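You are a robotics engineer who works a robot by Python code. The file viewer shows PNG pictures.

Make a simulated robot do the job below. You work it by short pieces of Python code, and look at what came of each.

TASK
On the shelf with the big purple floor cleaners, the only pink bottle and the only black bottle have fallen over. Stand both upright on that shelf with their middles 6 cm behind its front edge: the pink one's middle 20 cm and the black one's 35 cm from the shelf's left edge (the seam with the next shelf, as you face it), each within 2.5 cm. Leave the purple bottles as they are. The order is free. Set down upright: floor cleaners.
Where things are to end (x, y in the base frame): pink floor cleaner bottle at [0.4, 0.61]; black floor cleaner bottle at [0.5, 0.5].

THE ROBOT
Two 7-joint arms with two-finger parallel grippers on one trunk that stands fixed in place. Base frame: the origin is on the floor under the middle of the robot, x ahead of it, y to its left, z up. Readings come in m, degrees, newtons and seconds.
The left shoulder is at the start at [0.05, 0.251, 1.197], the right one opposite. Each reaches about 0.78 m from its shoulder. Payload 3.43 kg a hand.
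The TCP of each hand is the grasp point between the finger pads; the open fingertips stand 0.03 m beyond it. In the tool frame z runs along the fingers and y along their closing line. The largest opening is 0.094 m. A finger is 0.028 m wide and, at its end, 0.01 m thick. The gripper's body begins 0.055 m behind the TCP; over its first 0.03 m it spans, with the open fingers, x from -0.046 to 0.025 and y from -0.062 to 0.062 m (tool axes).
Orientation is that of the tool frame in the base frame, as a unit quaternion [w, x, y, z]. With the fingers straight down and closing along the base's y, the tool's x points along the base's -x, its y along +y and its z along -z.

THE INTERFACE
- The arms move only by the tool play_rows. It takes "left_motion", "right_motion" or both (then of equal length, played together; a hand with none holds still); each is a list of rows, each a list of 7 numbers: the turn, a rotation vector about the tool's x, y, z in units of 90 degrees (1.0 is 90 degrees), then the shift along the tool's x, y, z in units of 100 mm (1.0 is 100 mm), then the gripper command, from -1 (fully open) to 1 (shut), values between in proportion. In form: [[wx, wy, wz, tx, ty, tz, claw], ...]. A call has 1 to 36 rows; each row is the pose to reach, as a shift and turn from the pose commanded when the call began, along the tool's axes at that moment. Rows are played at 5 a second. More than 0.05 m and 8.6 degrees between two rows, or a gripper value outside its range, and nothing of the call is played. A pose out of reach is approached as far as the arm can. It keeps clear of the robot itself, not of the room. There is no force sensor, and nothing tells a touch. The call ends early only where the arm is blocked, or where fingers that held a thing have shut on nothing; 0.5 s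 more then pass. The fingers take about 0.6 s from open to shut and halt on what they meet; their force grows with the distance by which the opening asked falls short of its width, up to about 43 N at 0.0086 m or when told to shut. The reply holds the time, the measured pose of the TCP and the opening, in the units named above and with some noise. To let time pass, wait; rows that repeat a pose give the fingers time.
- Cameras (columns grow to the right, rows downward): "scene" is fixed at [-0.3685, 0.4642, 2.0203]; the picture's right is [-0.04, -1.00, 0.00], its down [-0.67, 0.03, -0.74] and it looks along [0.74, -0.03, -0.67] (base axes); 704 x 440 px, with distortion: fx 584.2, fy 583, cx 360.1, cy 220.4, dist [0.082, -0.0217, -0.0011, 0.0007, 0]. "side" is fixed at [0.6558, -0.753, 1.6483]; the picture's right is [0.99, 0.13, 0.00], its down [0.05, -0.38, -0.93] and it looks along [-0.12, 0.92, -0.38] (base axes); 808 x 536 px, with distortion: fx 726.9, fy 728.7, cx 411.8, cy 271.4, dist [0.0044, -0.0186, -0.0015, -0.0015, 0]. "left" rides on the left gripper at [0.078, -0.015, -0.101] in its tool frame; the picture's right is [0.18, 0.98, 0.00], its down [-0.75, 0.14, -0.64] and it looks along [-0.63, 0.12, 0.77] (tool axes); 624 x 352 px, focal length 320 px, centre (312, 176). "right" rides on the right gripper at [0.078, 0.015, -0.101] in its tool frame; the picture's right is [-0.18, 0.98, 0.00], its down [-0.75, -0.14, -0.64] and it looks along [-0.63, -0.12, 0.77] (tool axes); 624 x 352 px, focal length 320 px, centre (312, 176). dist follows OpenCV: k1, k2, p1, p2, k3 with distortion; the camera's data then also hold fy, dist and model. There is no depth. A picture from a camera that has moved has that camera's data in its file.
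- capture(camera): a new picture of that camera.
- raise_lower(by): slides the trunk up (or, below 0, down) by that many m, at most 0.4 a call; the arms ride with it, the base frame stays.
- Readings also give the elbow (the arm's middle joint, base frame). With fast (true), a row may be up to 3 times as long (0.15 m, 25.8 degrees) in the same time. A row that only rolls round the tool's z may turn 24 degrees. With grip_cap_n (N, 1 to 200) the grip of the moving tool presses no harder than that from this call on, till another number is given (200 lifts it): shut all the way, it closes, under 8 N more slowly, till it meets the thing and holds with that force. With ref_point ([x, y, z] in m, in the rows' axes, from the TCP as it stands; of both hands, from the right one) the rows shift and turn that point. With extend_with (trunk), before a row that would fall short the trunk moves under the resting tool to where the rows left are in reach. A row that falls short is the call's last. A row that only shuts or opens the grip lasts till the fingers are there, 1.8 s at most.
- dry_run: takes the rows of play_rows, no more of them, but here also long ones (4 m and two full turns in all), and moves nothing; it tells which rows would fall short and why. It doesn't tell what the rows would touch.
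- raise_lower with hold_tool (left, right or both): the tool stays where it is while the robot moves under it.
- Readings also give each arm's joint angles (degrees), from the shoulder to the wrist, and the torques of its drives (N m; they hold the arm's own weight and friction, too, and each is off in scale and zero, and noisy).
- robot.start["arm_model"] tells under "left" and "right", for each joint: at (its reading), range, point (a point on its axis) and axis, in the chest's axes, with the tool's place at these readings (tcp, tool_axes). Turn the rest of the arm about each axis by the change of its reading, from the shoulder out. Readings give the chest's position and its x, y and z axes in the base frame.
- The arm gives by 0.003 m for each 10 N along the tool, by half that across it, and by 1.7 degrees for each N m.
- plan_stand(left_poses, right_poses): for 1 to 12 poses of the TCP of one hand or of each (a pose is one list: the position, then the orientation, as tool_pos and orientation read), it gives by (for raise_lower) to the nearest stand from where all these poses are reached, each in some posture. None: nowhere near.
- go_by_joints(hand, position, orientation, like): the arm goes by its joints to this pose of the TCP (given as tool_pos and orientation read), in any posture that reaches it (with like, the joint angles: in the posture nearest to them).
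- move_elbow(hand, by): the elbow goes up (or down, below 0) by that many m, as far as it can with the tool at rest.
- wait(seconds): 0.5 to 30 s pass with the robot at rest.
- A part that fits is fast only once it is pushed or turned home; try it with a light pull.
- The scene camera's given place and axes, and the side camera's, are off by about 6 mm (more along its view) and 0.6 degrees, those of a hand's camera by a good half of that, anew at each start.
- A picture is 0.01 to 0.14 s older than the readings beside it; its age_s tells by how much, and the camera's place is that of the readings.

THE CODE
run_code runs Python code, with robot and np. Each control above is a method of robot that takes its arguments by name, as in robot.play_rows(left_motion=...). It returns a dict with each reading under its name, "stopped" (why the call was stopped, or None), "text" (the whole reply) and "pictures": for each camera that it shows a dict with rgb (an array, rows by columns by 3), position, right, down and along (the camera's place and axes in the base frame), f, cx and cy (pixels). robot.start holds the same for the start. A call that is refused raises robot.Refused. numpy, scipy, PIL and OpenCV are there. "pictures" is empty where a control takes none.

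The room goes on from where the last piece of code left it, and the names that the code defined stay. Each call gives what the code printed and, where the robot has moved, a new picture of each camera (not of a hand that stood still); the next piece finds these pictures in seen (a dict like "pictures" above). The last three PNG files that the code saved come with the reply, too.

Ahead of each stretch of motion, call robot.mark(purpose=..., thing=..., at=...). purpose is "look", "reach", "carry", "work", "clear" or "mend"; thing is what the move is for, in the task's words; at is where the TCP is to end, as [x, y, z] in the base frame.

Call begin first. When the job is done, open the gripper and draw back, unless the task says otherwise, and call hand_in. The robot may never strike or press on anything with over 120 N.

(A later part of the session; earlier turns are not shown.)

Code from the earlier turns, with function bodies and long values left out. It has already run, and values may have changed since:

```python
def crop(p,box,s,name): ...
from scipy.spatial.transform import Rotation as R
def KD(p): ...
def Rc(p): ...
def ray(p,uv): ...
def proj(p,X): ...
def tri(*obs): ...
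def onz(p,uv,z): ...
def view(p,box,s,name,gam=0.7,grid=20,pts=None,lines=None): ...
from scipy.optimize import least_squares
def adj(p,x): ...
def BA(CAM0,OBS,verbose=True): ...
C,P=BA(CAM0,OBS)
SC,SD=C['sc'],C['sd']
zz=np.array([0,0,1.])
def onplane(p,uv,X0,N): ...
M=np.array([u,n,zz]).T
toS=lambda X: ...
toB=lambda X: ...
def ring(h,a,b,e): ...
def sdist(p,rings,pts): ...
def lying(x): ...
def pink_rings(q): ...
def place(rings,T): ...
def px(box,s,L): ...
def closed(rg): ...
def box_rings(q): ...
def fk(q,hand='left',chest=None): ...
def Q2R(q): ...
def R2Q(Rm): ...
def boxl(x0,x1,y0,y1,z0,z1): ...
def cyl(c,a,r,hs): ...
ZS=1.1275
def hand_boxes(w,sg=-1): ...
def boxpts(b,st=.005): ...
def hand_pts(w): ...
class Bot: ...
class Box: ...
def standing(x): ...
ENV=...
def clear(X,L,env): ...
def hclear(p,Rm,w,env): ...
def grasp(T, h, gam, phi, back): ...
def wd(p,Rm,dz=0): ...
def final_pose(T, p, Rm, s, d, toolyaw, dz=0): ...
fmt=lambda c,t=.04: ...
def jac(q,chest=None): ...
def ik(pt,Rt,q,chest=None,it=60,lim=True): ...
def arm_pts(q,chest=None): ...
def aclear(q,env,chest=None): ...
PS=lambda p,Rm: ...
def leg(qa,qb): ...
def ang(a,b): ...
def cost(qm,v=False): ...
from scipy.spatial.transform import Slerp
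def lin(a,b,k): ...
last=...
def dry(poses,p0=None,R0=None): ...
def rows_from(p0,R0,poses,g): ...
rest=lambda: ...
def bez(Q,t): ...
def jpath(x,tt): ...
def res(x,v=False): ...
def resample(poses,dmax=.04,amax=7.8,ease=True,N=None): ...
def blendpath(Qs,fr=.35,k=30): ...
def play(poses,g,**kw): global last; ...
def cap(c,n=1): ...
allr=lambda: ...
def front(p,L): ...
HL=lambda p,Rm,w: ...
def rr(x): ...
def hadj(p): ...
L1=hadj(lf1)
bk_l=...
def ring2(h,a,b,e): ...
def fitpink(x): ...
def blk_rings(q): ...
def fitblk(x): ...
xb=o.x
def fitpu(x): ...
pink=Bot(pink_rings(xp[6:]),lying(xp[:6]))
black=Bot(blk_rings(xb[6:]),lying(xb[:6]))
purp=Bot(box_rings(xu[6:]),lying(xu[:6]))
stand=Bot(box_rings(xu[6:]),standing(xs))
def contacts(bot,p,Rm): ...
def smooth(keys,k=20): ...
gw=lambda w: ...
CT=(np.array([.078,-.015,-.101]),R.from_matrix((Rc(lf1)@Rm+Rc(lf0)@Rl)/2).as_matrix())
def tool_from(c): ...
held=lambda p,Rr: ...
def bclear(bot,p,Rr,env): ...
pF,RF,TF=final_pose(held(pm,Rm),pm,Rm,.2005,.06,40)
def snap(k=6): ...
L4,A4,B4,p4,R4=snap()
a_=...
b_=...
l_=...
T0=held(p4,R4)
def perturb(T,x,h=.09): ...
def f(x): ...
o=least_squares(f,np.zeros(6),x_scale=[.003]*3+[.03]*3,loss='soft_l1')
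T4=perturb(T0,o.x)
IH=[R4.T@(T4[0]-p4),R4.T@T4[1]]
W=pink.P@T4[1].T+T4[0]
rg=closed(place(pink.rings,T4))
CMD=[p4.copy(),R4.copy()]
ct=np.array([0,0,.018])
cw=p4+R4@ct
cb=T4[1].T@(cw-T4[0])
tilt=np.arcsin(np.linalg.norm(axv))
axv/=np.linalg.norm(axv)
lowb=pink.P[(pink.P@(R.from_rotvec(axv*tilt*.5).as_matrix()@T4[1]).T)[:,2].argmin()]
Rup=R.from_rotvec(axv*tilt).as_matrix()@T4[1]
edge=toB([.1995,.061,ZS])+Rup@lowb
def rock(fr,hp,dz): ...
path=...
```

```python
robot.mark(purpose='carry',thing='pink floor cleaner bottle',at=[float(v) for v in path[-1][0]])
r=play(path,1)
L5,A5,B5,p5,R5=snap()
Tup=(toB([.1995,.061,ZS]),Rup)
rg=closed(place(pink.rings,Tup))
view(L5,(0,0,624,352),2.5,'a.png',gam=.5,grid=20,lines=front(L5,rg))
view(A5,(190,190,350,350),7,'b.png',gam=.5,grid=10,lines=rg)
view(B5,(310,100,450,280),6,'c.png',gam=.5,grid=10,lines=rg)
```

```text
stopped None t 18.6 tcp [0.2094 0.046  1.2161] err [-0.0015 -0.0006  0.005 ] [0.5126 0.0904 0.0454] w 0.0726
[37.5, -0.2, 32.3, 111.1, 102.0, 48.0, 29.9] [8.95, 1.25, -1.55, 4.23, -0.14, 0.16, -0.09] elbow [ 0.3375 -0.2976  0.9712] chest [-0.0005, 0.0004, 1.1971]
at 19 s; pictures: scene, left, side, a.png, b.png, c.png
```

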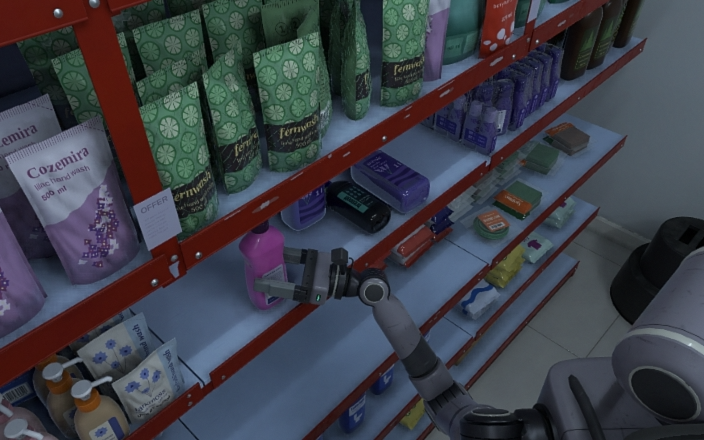

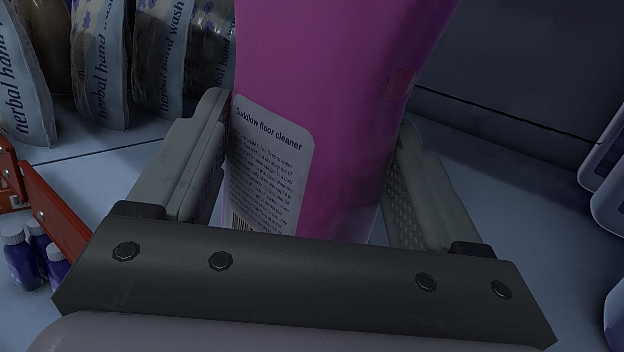

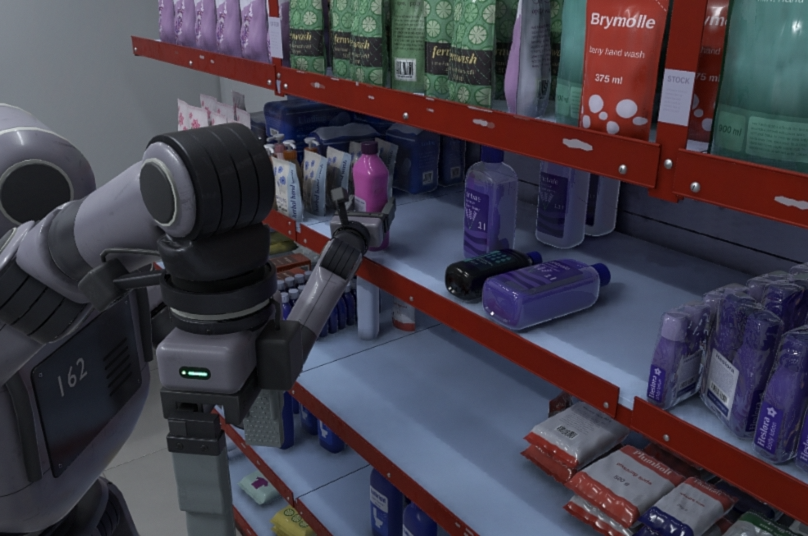

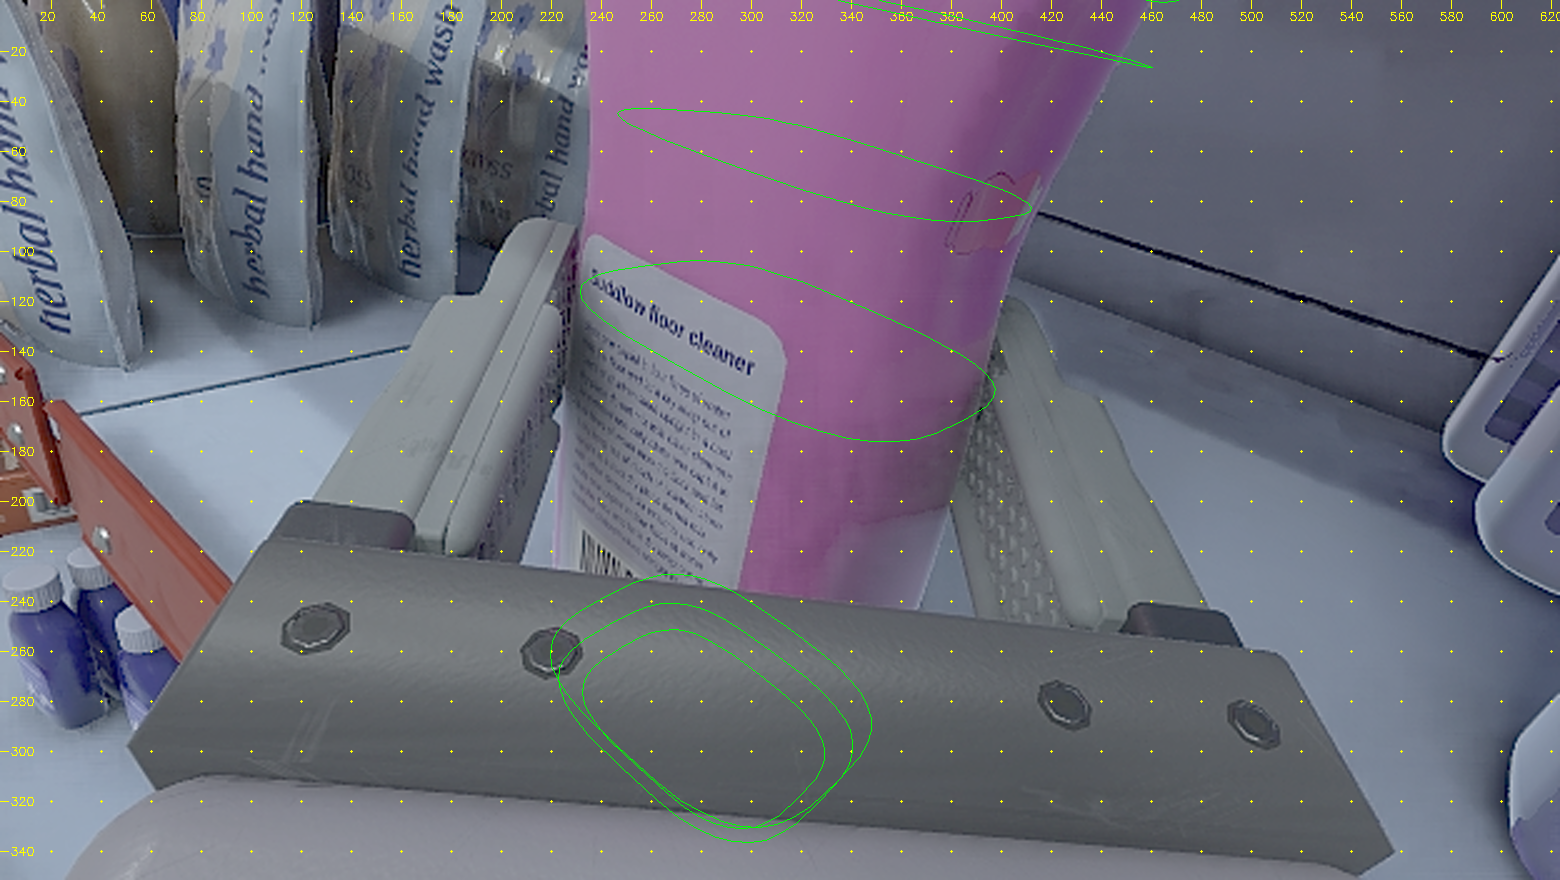

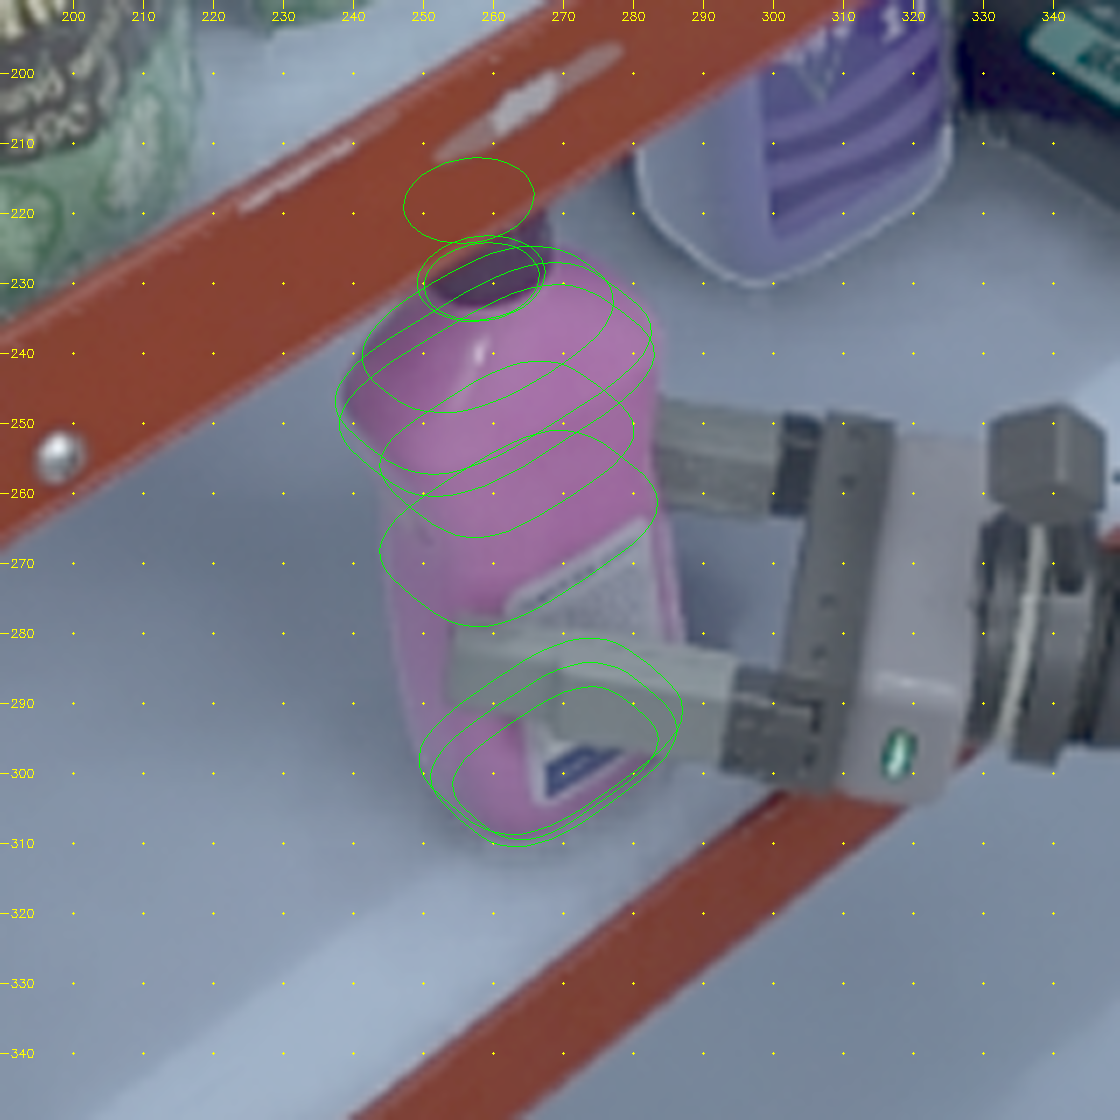

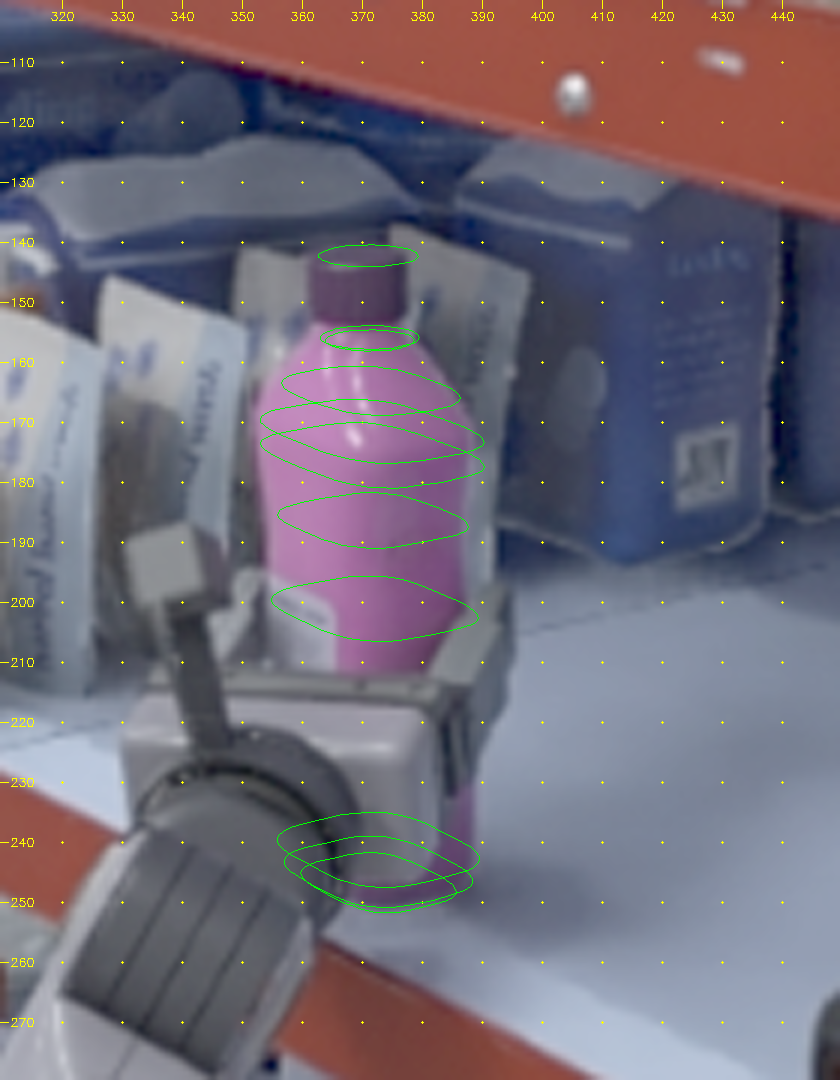

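```python
pink.T=(toB([.199,.061,ZS]),Rup)
A6=dict(SC,rgb=cap('scene',16)['rgb']);B6=dict(SD,rgb=cap('side',16)['rgb'])
rg=closed(place(black.rings,black.T))
view(A6,(305,165,405,245),13,'a.png',gam=.45,grid=10)
view(B6,(435,235,555,315),12,'b.png',gam=.45,grid=10)
view(B6,(435,195,555,315),9,'c.png',gam=.45,grid=10,lines=rg+closed(place(stand.rings,stand.T)))
```

```text
at 19 s; pictures: a.png, b.png, c.png
```

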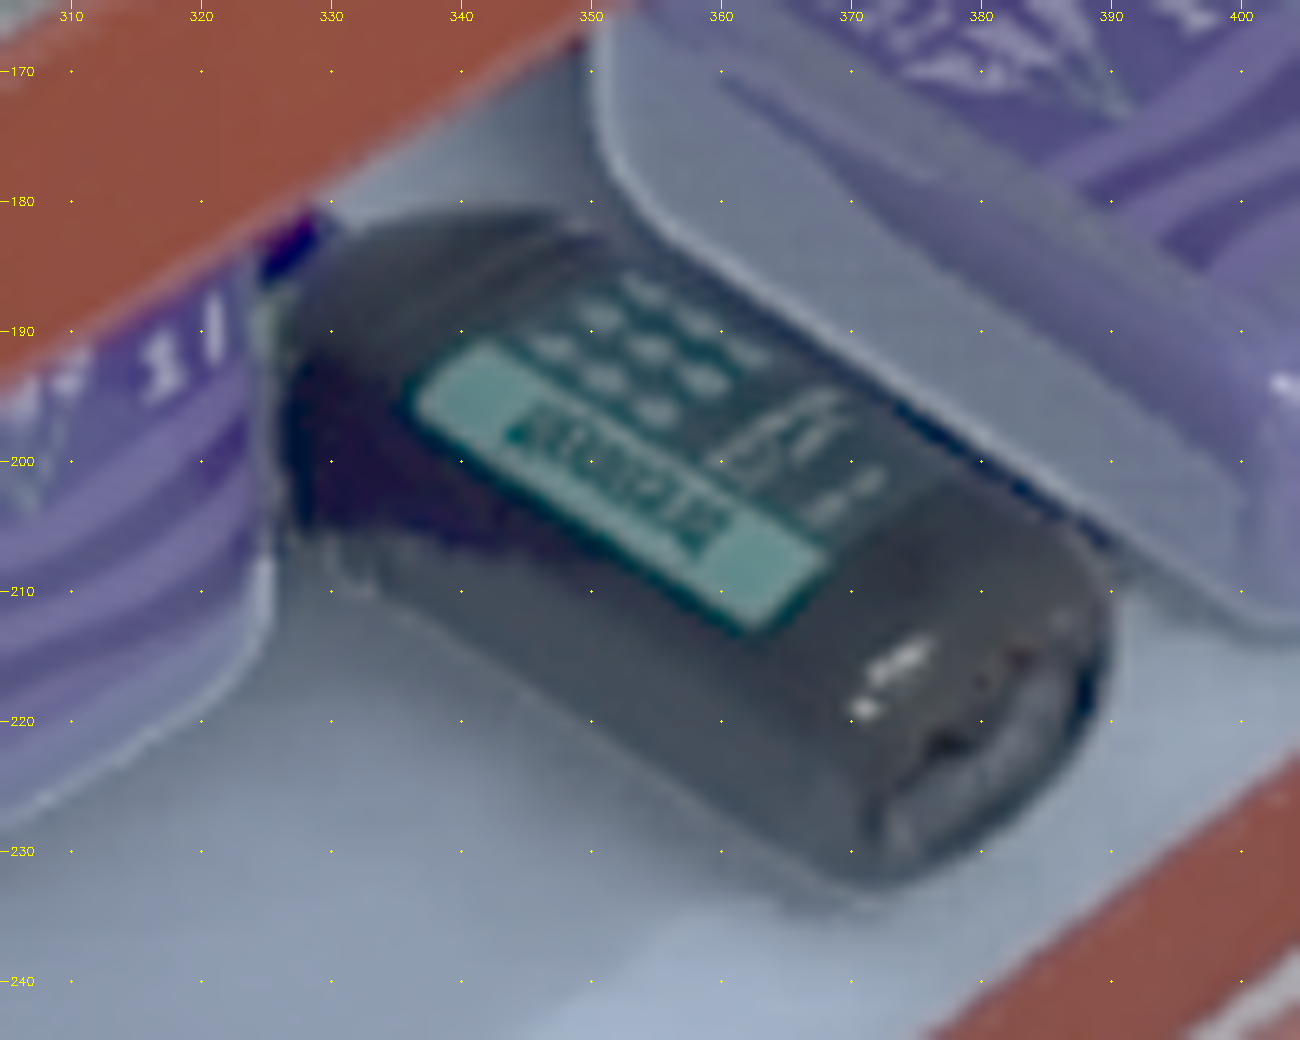

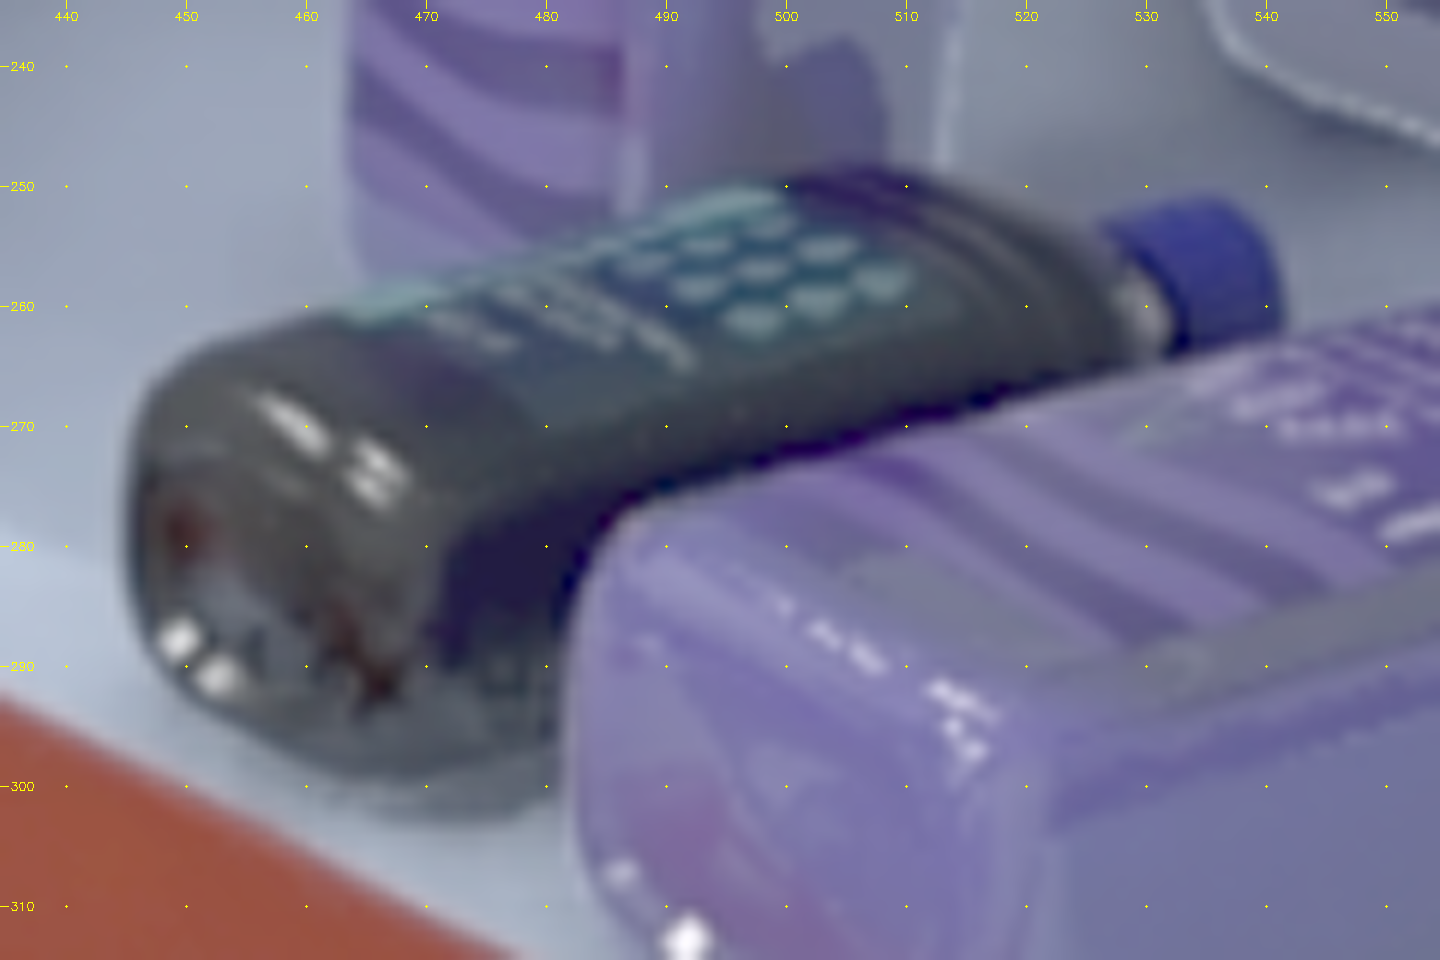

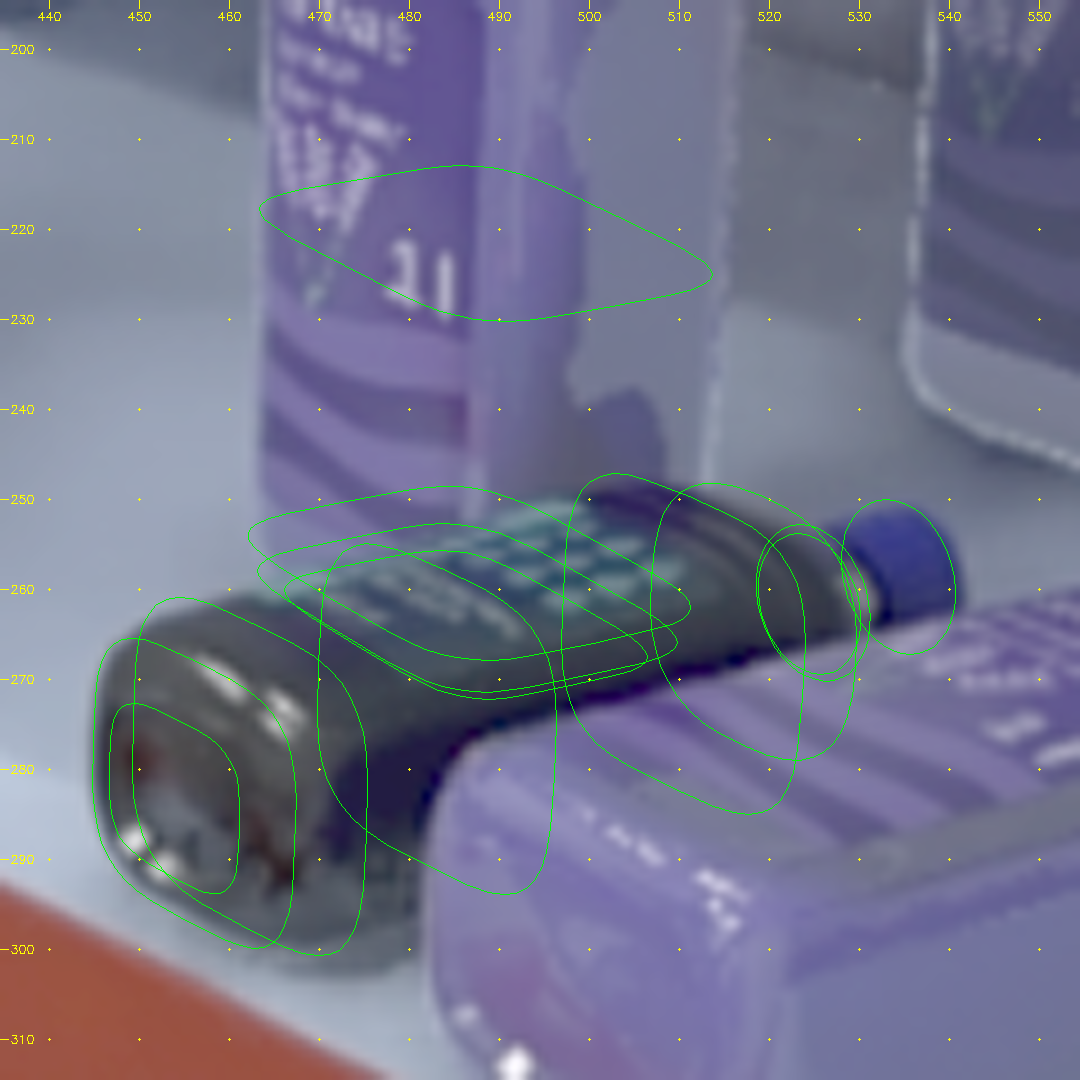

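```python
bk_sc2=px((305,165),13,[(370,230),(450,211),(540,207),(590,222),(282,420),(295,520),(345,595),(450,660),(600,755),(750,845),(830,882),(890,888),(960,860),(1030,810),(1090,735),(1113,660),(1105,590),(1070,540)])
bk_sd2=px((435,235),12,[(126,520),(132,430),(155,375),(210,340),(330,305),(480,262),(620,220),(740,183),(830,165),(900,168),(980,192),(1060,225),(1110,222),(1160,205),(1215,198),(1260,230),(1284,300),(135,620),(175,695),(250,738),(330,770),(410,778),(500,762)])
def fitblk(x):
    rg=place(blk_rings(x[6:]),lying(x[:6]))
    return np.r_[sdist(SC,rg,bk_sc2),sdist(SD,rg,bk_sd2),sdist(L1,rg,bk_l)/1.5,sdist(L1,rg,[(216.5,18),(219,7),(220,27)])/3,(x[-2]-3.2)/.7,(x[-1]-.01)/.004,x[5]/1,x[4]/.5,(x[2]-x[7]-ZS)/.002,(x[10]-x[9]-.025)/.003,(x[11]-.016)/.002,(x[9]-x[8]-.035)/.01]
o=least_squares(fitblk,xb,x_scale=[.003]*3+[1]*3+[.003]*6+[.2,.002],loss='soft_l1',bounds=([-9]*3+[-180]*3+[0]*6+[2,.002],[9]*3+[180]*3+[1]*6+[6,.02]));xb=o.x;print(xb,o.cost)
black=Bot(blk_rings(xb[6:]),lying(xb[:6]))
envb=dict(ENV,black=black,pink=pink)
for phi in(24,27,30,33):
    for h in(.09,.097,.104,.11):
        p,Rg=grasp(black.T,h,0,phi,.011);c=hclear(p,Rg,.082,envb)
        pf,Rf,Tf=final_pose(black.T,p,Rg,.35,.056,0)
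        print(phi,h,round(wd(p,Rg),3),fmt(c,.03),'|',fmt(hclear(pf,Rf,.094,ENV),.03))
```

```text
[ 0.4958  0.0241  1.1587 88.8463 -0.0572  0.0018  0.035   0.0293  0.1313
  0.1676  0.1944  0.0157  3.4763  0.0142] 7.293218310037211
24 0.09 0.573 {'deck': (0.0081, 'f+1_0'), 'purp': (0.0149, 'f+1_1'), 'stand': (0.0137, 'f-1_0'), 'black': (0.0061, 'f+1_0')} | {'deck': (0.0137, 'box'), 'lip': (-0.0011, 'box')}
24 0.097 0.579 {'deck': (0.0081, 'f+1_0'), 'purp': (0.0154, 'f+1_1'), 'stand': (0.0078, 'f-1_0'), 'black': (0.006, 'f+1_0')} | {'deck': (0.0199, 'box'), 'lip': (0.0059, 'box')}
24 0.104 0.585 {'deck': (0.0081, 'f+1_0'), 'purp': (0.0158, 'f+1_1'), 'stand': (0.0028, 'f-1_0'), 'black': (0.006, 'f+1_0')} | {'deck': (0.0263, 'box'), 'lip': (0.0114, 'box')}
24 0.11 0.59 {'deck': (0.0081, 'f+1_0'), 'purp': (0.0162, 'f+1_1'), 'stand': (0.0009, 'f-1_0'), 'black': (0.006, 'f+1_0')} | {'lip': (0.0169, 'box')}
27 0.09 0.564 {'deck': (0.0078, 'f+1_0'), 'purp': (0.0148, 'f+1_1'), 'stand': (0.0131, 'f-1_0'), 'black': (0.006, 'f+1_0')} | {'deck': (0.0089, 'box'), 'lip': (0.0001, 'box')}
27 0.097 0.57 {'deck': (0.0078, 'f+1_0'), 'purp': (0.0152, 'f+1_1'), 'stand': (0.0072, 'f-1_0'), 'black': (0.006, 'f-1_0')} | {'deck': (0.0151, 'box'), 'lip': (0.0011, 'box')}
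27 0.104 0.576 {'deck': (0.0078, 'f+1_0'), 'purp': (0.0157, 'f+1_1'), 'stand': (0.0022, 'f-1_0'), 'black': (0.0061, 'f-1_0')} | {'deck': (0.0213, 'box'), 'lip': (0.0068, 'box')}
27 0.11 0.581 {'deck': (0.0078, 'f+1_0'), 'purp': (0.0161, 'f+1_1'), 'stand': (0.0003, 'f-1_0'), 'black': (0.0061, 'f-1_0')} | {'deck': (0.0266, 'box'), 'lip': (0.0121, 'box')}
30 0.09 0.555 {'deck': (0.0077, 'f+1_0'), 'purp': (0.0148, 'f+1_1'), 'stand': (0.0126, 'f-1_0'), 'black': (0.006, 'f-1_0')} | {'deck': (0.0042, 'box'), 'lip': (-0.0017, 'box')}
30 0.097 0.561 {'deck': (0.0077, 'f+1_0'), 'purp': (0.0152, 'f+1_1'), 'stand': (0.0068, 'f-1_0'), 'black': (0.0061, 'f+1_0')} | {'deck': (0.0102, 'box'), 'lip': (-0.0017, 'box')}
30 0.104 0.567 {'deck': (0.0077, 'f+1_0'), 'purp': (0.0156, 'f+1_1'), 'stand': (0.0018, 'f-1_0'), 'black': (0.0061, 'f-1_0')} | {'deck': (0.0161, 'box'), 'lip': (0.0027, 'box')}
30 0.11 0.572 {'deck': (0.0077, 'f+1_0'), 'purp': (0.016, 'f+1_1'), 'stand': (0.0011, 'f-1_0'), 'black': (0.0061, 'f+1_0')} | {'deck': (0.0214, 'box'), 'lip': (0.0067, 'box')}
33 0.09 0.546 {'deck': (0.0076, 'f+1_0'), 'purp': (0.0146, 'f+1_1'), 'stand': (0.0123, 'f-1_0'), 'black': (0.006, 'f-1_0')} | {'deck': (0.0013, 'box'), 'lip': (-0.002, 'box')}
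33 0.097 0.552 {'deck': (0.0076, 'f+1_0'), 'purp': (0.0151, 'f+1_1'), 'stand': (0.0066, 'f-1_0'), 'black': (0.0053, 'box')} | {'deck': (0.0049, 'box'), 'lip': (-0.002, 'box')}
33 0.104 0.558 {'deck': (0.0076, 'f+1_0'), 'purp': (0.0155, 'f+1_1'), 'stand': (0.0021, 'f-1_0'), 'black': (0.0054, 'box')} | {'deck': (0.011, 'box'), 'lip': (-0.002, 'box')}
33 0.11 0.563 {'deck': (0.0075, 'f+1_0'), 'purp': (0.0158, 'f+1_1'), 'stand': (-0.0021, 'f-1_0'), 'black': (0.0054, 'box')} | {'deck': (0.0158, 'box'), 'lip': (0.003, 'box')}
at 19 s; pictures: none, as the robot has not moved
```

```python
bG,bRG=grasp(black.T,.101,0,26,.009)
bF,bRF,bTF=final_pose(black.T,bG,bRG,.35,.057,0)
bRPre=grasp(black.T,.101,0,48,.009)[1];bPre=toB([.497,.055,1.234])
pc,Rcm=CMD
hz=Rcm[:,2].copy();hz[2]=0;hz/=np.linalg.norm(hz)
k0=(pc+[0,0,.0035],Rcm)
sl=Slerp([0,1],R.from_matrix([Rcm,bRPre]))
keys=[k0,(k0[0]-.035*hz+[0,0,.004],sl(.02).as_matrix()),(k0[0]-.07*hz+[0,0,.012],sl(.12).as_matrix()),(toB([.37,-.01,1.245]),sl(.55).as_matrix()),(toB([.47,.025,1.243]),sl(.9).as_matrix()),(bPre,bRPre)]
path=resample(smooth(keys),dmax=.03,amax=6.5)
q=np.array(last['left_joint angles'])
for p,Rr in path:
    q,e=ik(p,Rr,q);print(toS(p).round(3),q.round(),fmt(hclear(p,Rr,.094,envb),.03),aclear(q,envb))
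print(len(path),dry([k0]+path+lin((bPre,bRPre),(bG,bRG),4)+lin((bG,bRG),(bF,bRF),6),*CMD))
```

```text
[0.22  0.035 1.216] [ 37.  -2.  31. 113. 101.  49.  29.] {'deck': (0.0299, 'box'), 'lip': (0.0149, 'box'), 'pink': (0.0106, 'f+1_0')} (0.077, 'lip')
[0.239 0.012 1.22 ] [ 37.  -6.  28. 117. 100.  52.  25.] {'lip': (0.0267, 'box'), 'pink': (0.0209, 'f+1_0')} (0.105, 'lip')
[ 0.256 -0.007  1.227] [ 39. -11.  25. 122. 104.  56.  15.] {} (0.138, 'lip')
[ 0.28  -0.008  1.233] [ 43. -14.  24. 121. 106.  60.   8.] {} (0.156, 'lip')
[ 0.306 -0.009  1.238] [ 48. -16.  23. 120. 107.  65.   3.] {} (0.173, 'lip')
[ 0.332 -0.01   1.242] [ 52. -19.  22. 117. 107.  70.  -1.] {} (0.173, 'upper')
[ 0.359 -0.01   1.245] [ 57. -21.  22. 114. 107.  74.  -3.] {} (0.161, 'upper')
[ 0.386 -0.009  1.245] [ 61. -23.  23. 110. 108.  79.  -4.] {} (0.149, 'upper')
[ 0.414 -0.002  1.245] [ 65. -23.  25. 105. 109.  83.  -4.] {} (0.131, 'upper')
[0.442 0.009 1.244] [ 69. -23.  27.  98. 111.  86.  -3.] {'black': (0.0265, 'f+1_0')} (0.109, 'upper')
[0.468 0.024 1.243] [ 74. -21.  30.  90. 114.  88.  -2.] {'upper': (0.0243, 'cam'), 'black': (0.0251, 'f+1_0')} (0.084, 'upper')
[0.489 0.043 1.238] [ 78. -19.  34.  81. 116.  88.   0.] {'upper': (0.0276, 'cam'), 'purp': (0.0287, 'f+1_0'), 'black': (0.0262, 'f+1_0')} (0.059, 'upper')
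[0.497 0.055 1.234] [ 80. -17.  35.  77. 118.  88.   1.] {'purp': (0.0199, 'f+1_0'), 'black': (0.0274, 'f-1_0')} (0.048, 'upper')
13 every row is in reach
at 19 s; pictures: scene, side
```

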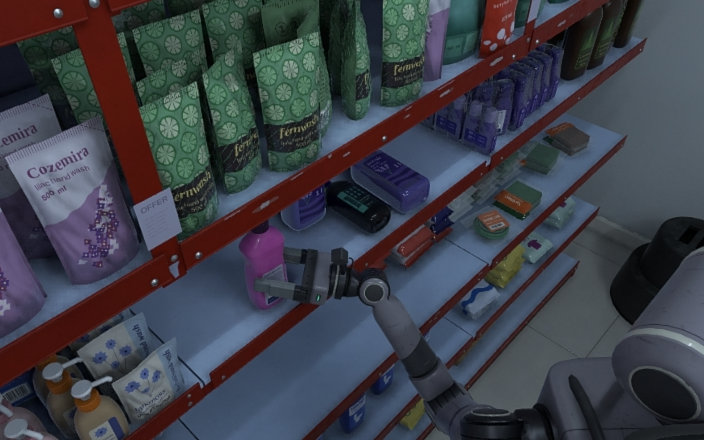

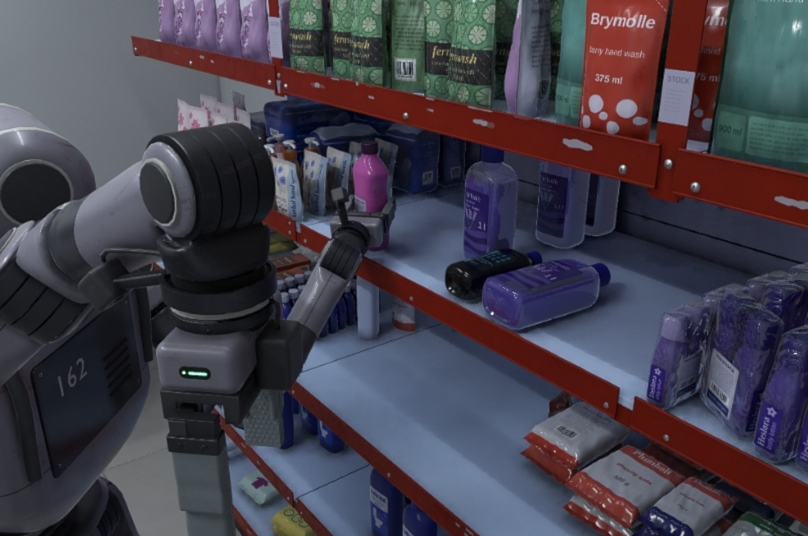

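```python
robot.mark(purpose='clear',thing='pink floor cleaner bottle',at=[float(v) for v in path[2][0]])
r=play([k0,k0]+path[:3],[1,-1,-1,-1,-1])
L7,A7,B7,p7,R7=snap()
rg=closed(place(pink.rings,pink.T))
view(L7,(0,0,624,352),2,'a.png',gam=.5,grid=20,lines=front(L7,rg))
view(A7,(190,190,350,350),6,'b.png',gam=.5,grid=10,lines=rg)
```

```text
stopped None t 21.2 tcp [ 0.2556 -0.0091  1.2249] err [-0.0004 -0.0021 -0.0017] [ 0.1594 -0.0865  0.0259] w 0.0938
[38.9, -10.7, 25.5, 121.7, 103.6, 55.5, 15.2] [11.1, 1.74, -2.49, 3.37, -0.08, -1.03, -0.08] elbow [ 0.3822 -0.3333  0.9789] chest [-0.0004, 0.0005, 1.197]
at 21 s; pictures: scene, left, side, a.png, b.png
```

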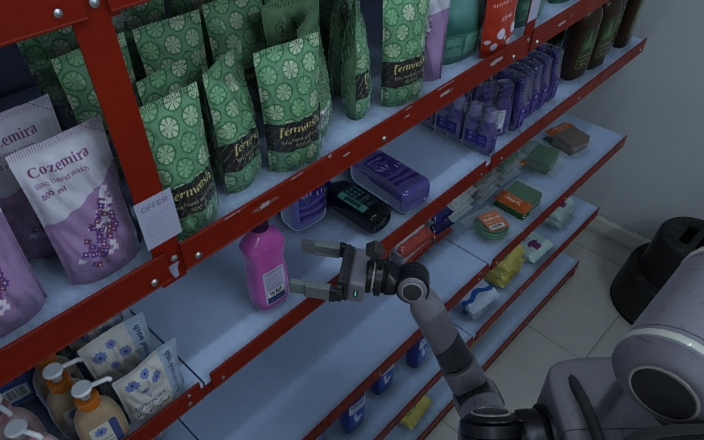

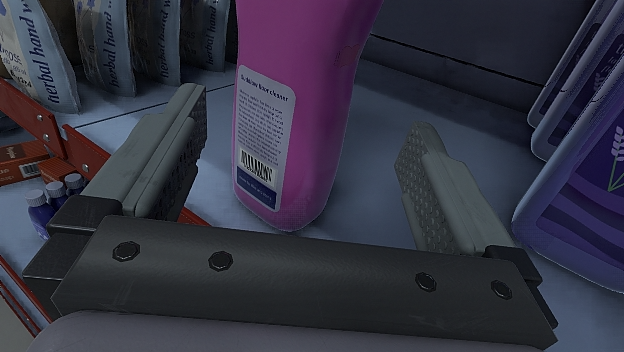

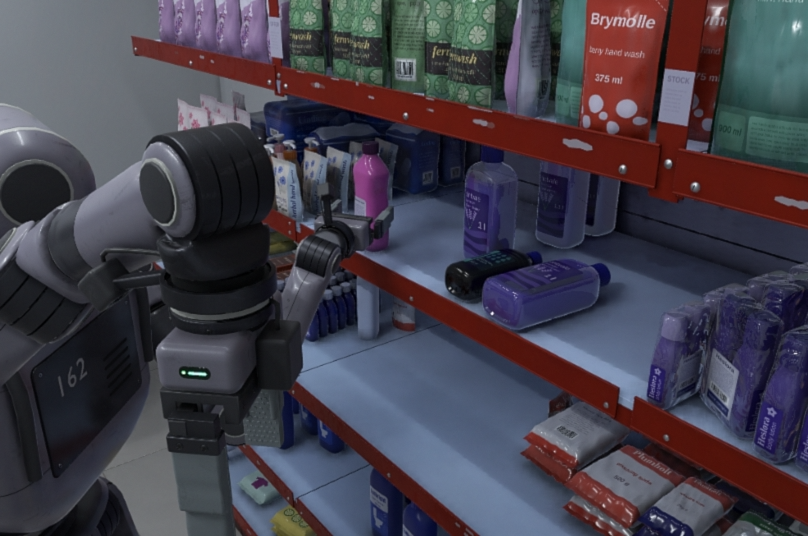

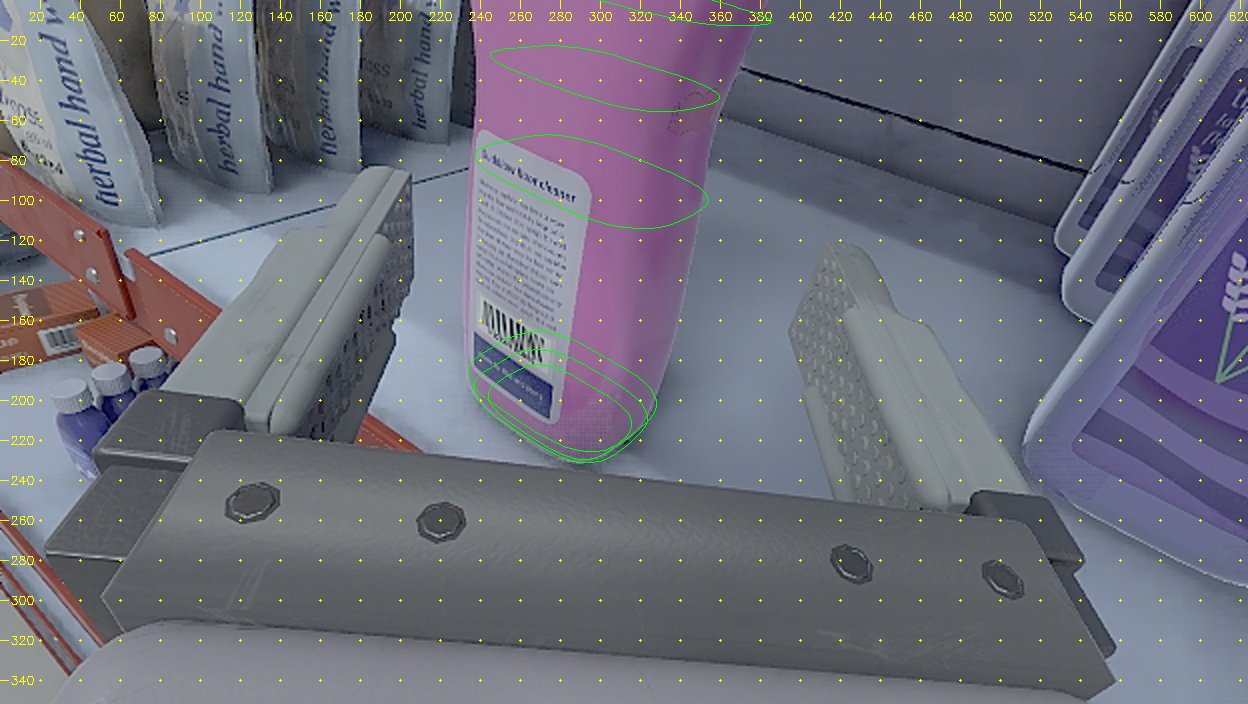

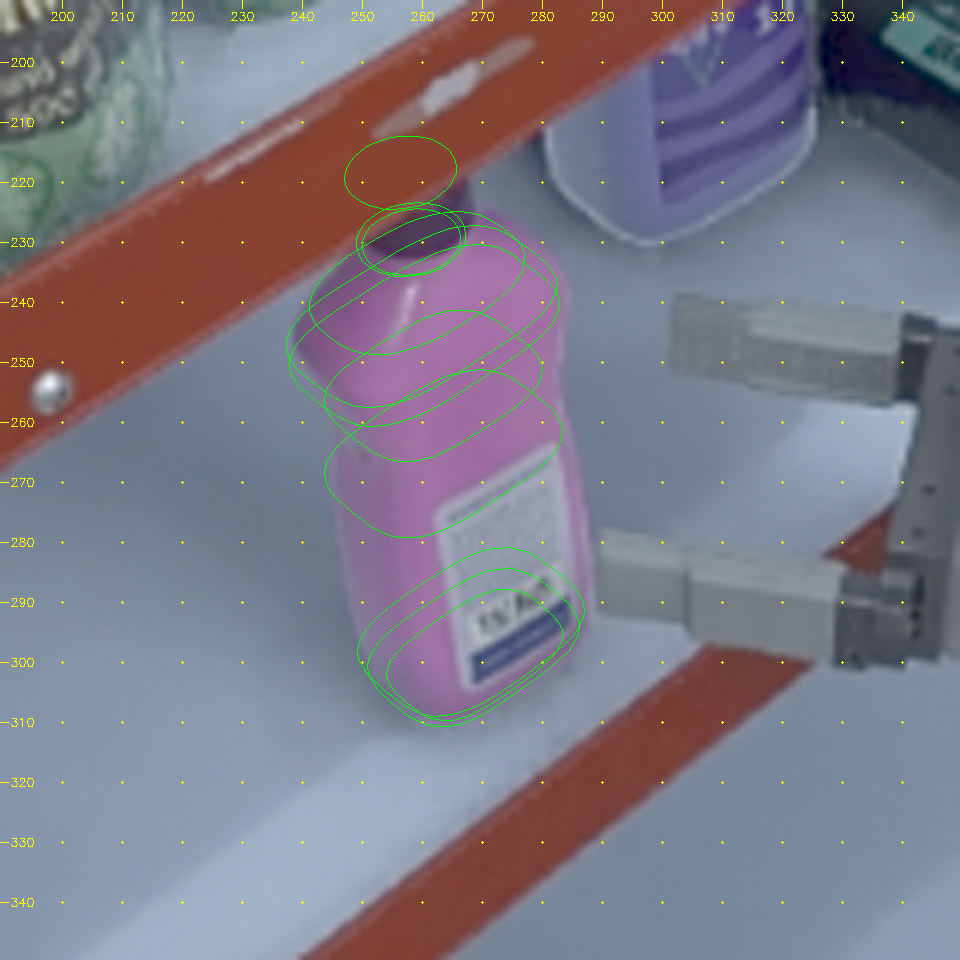

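```python
robot.mark(purpose='reach',thing='black floor cleaner bottle',at=[float(v) for v in bG])
pp=resample([tuple(CMD)]+path[3:],dmax=.03,amax=6.5)
r=play(pp,gw(np.interp(np.arange(len(pp)),[2,6],[.094,.084])))
L8,A8,B8,p8,R8=snap()
allr=lambda:closed(place(black.rings,black.T)+place(purp.rings,purp.T)+place(stand.rings,stand.T))
view(L8,(0,0,624,352),2.5,'a.png',gam=.5,grid=20,lines=front(L8,allr()+[toB([[.4,-.002,1.141],[.6,-.002,1.141]])]))
view(L8,(150,0,470,260),4.5,'b.png',gam=.45,grid=10)
```

```text
stopped None t 23.8 tcp [0.496  0.0571 1.2328] err [-0.001   0.0021 -0.0012] [-0.2882 -0.0132 -0.0206] w 0.0828
[76.5, -10.9, 25.2, 76.1, 127.1, 94.0, 5.3] [15.28, -0.03, -2.95, 4.21, 0.12, -0.8, -0.06] elbow [ 0.4462 -0.2689  1.1453] chest [-0.0004, 0.0007, 1.1969]
at 24 s; pictures: scene, left, side, a.png, b.png
```

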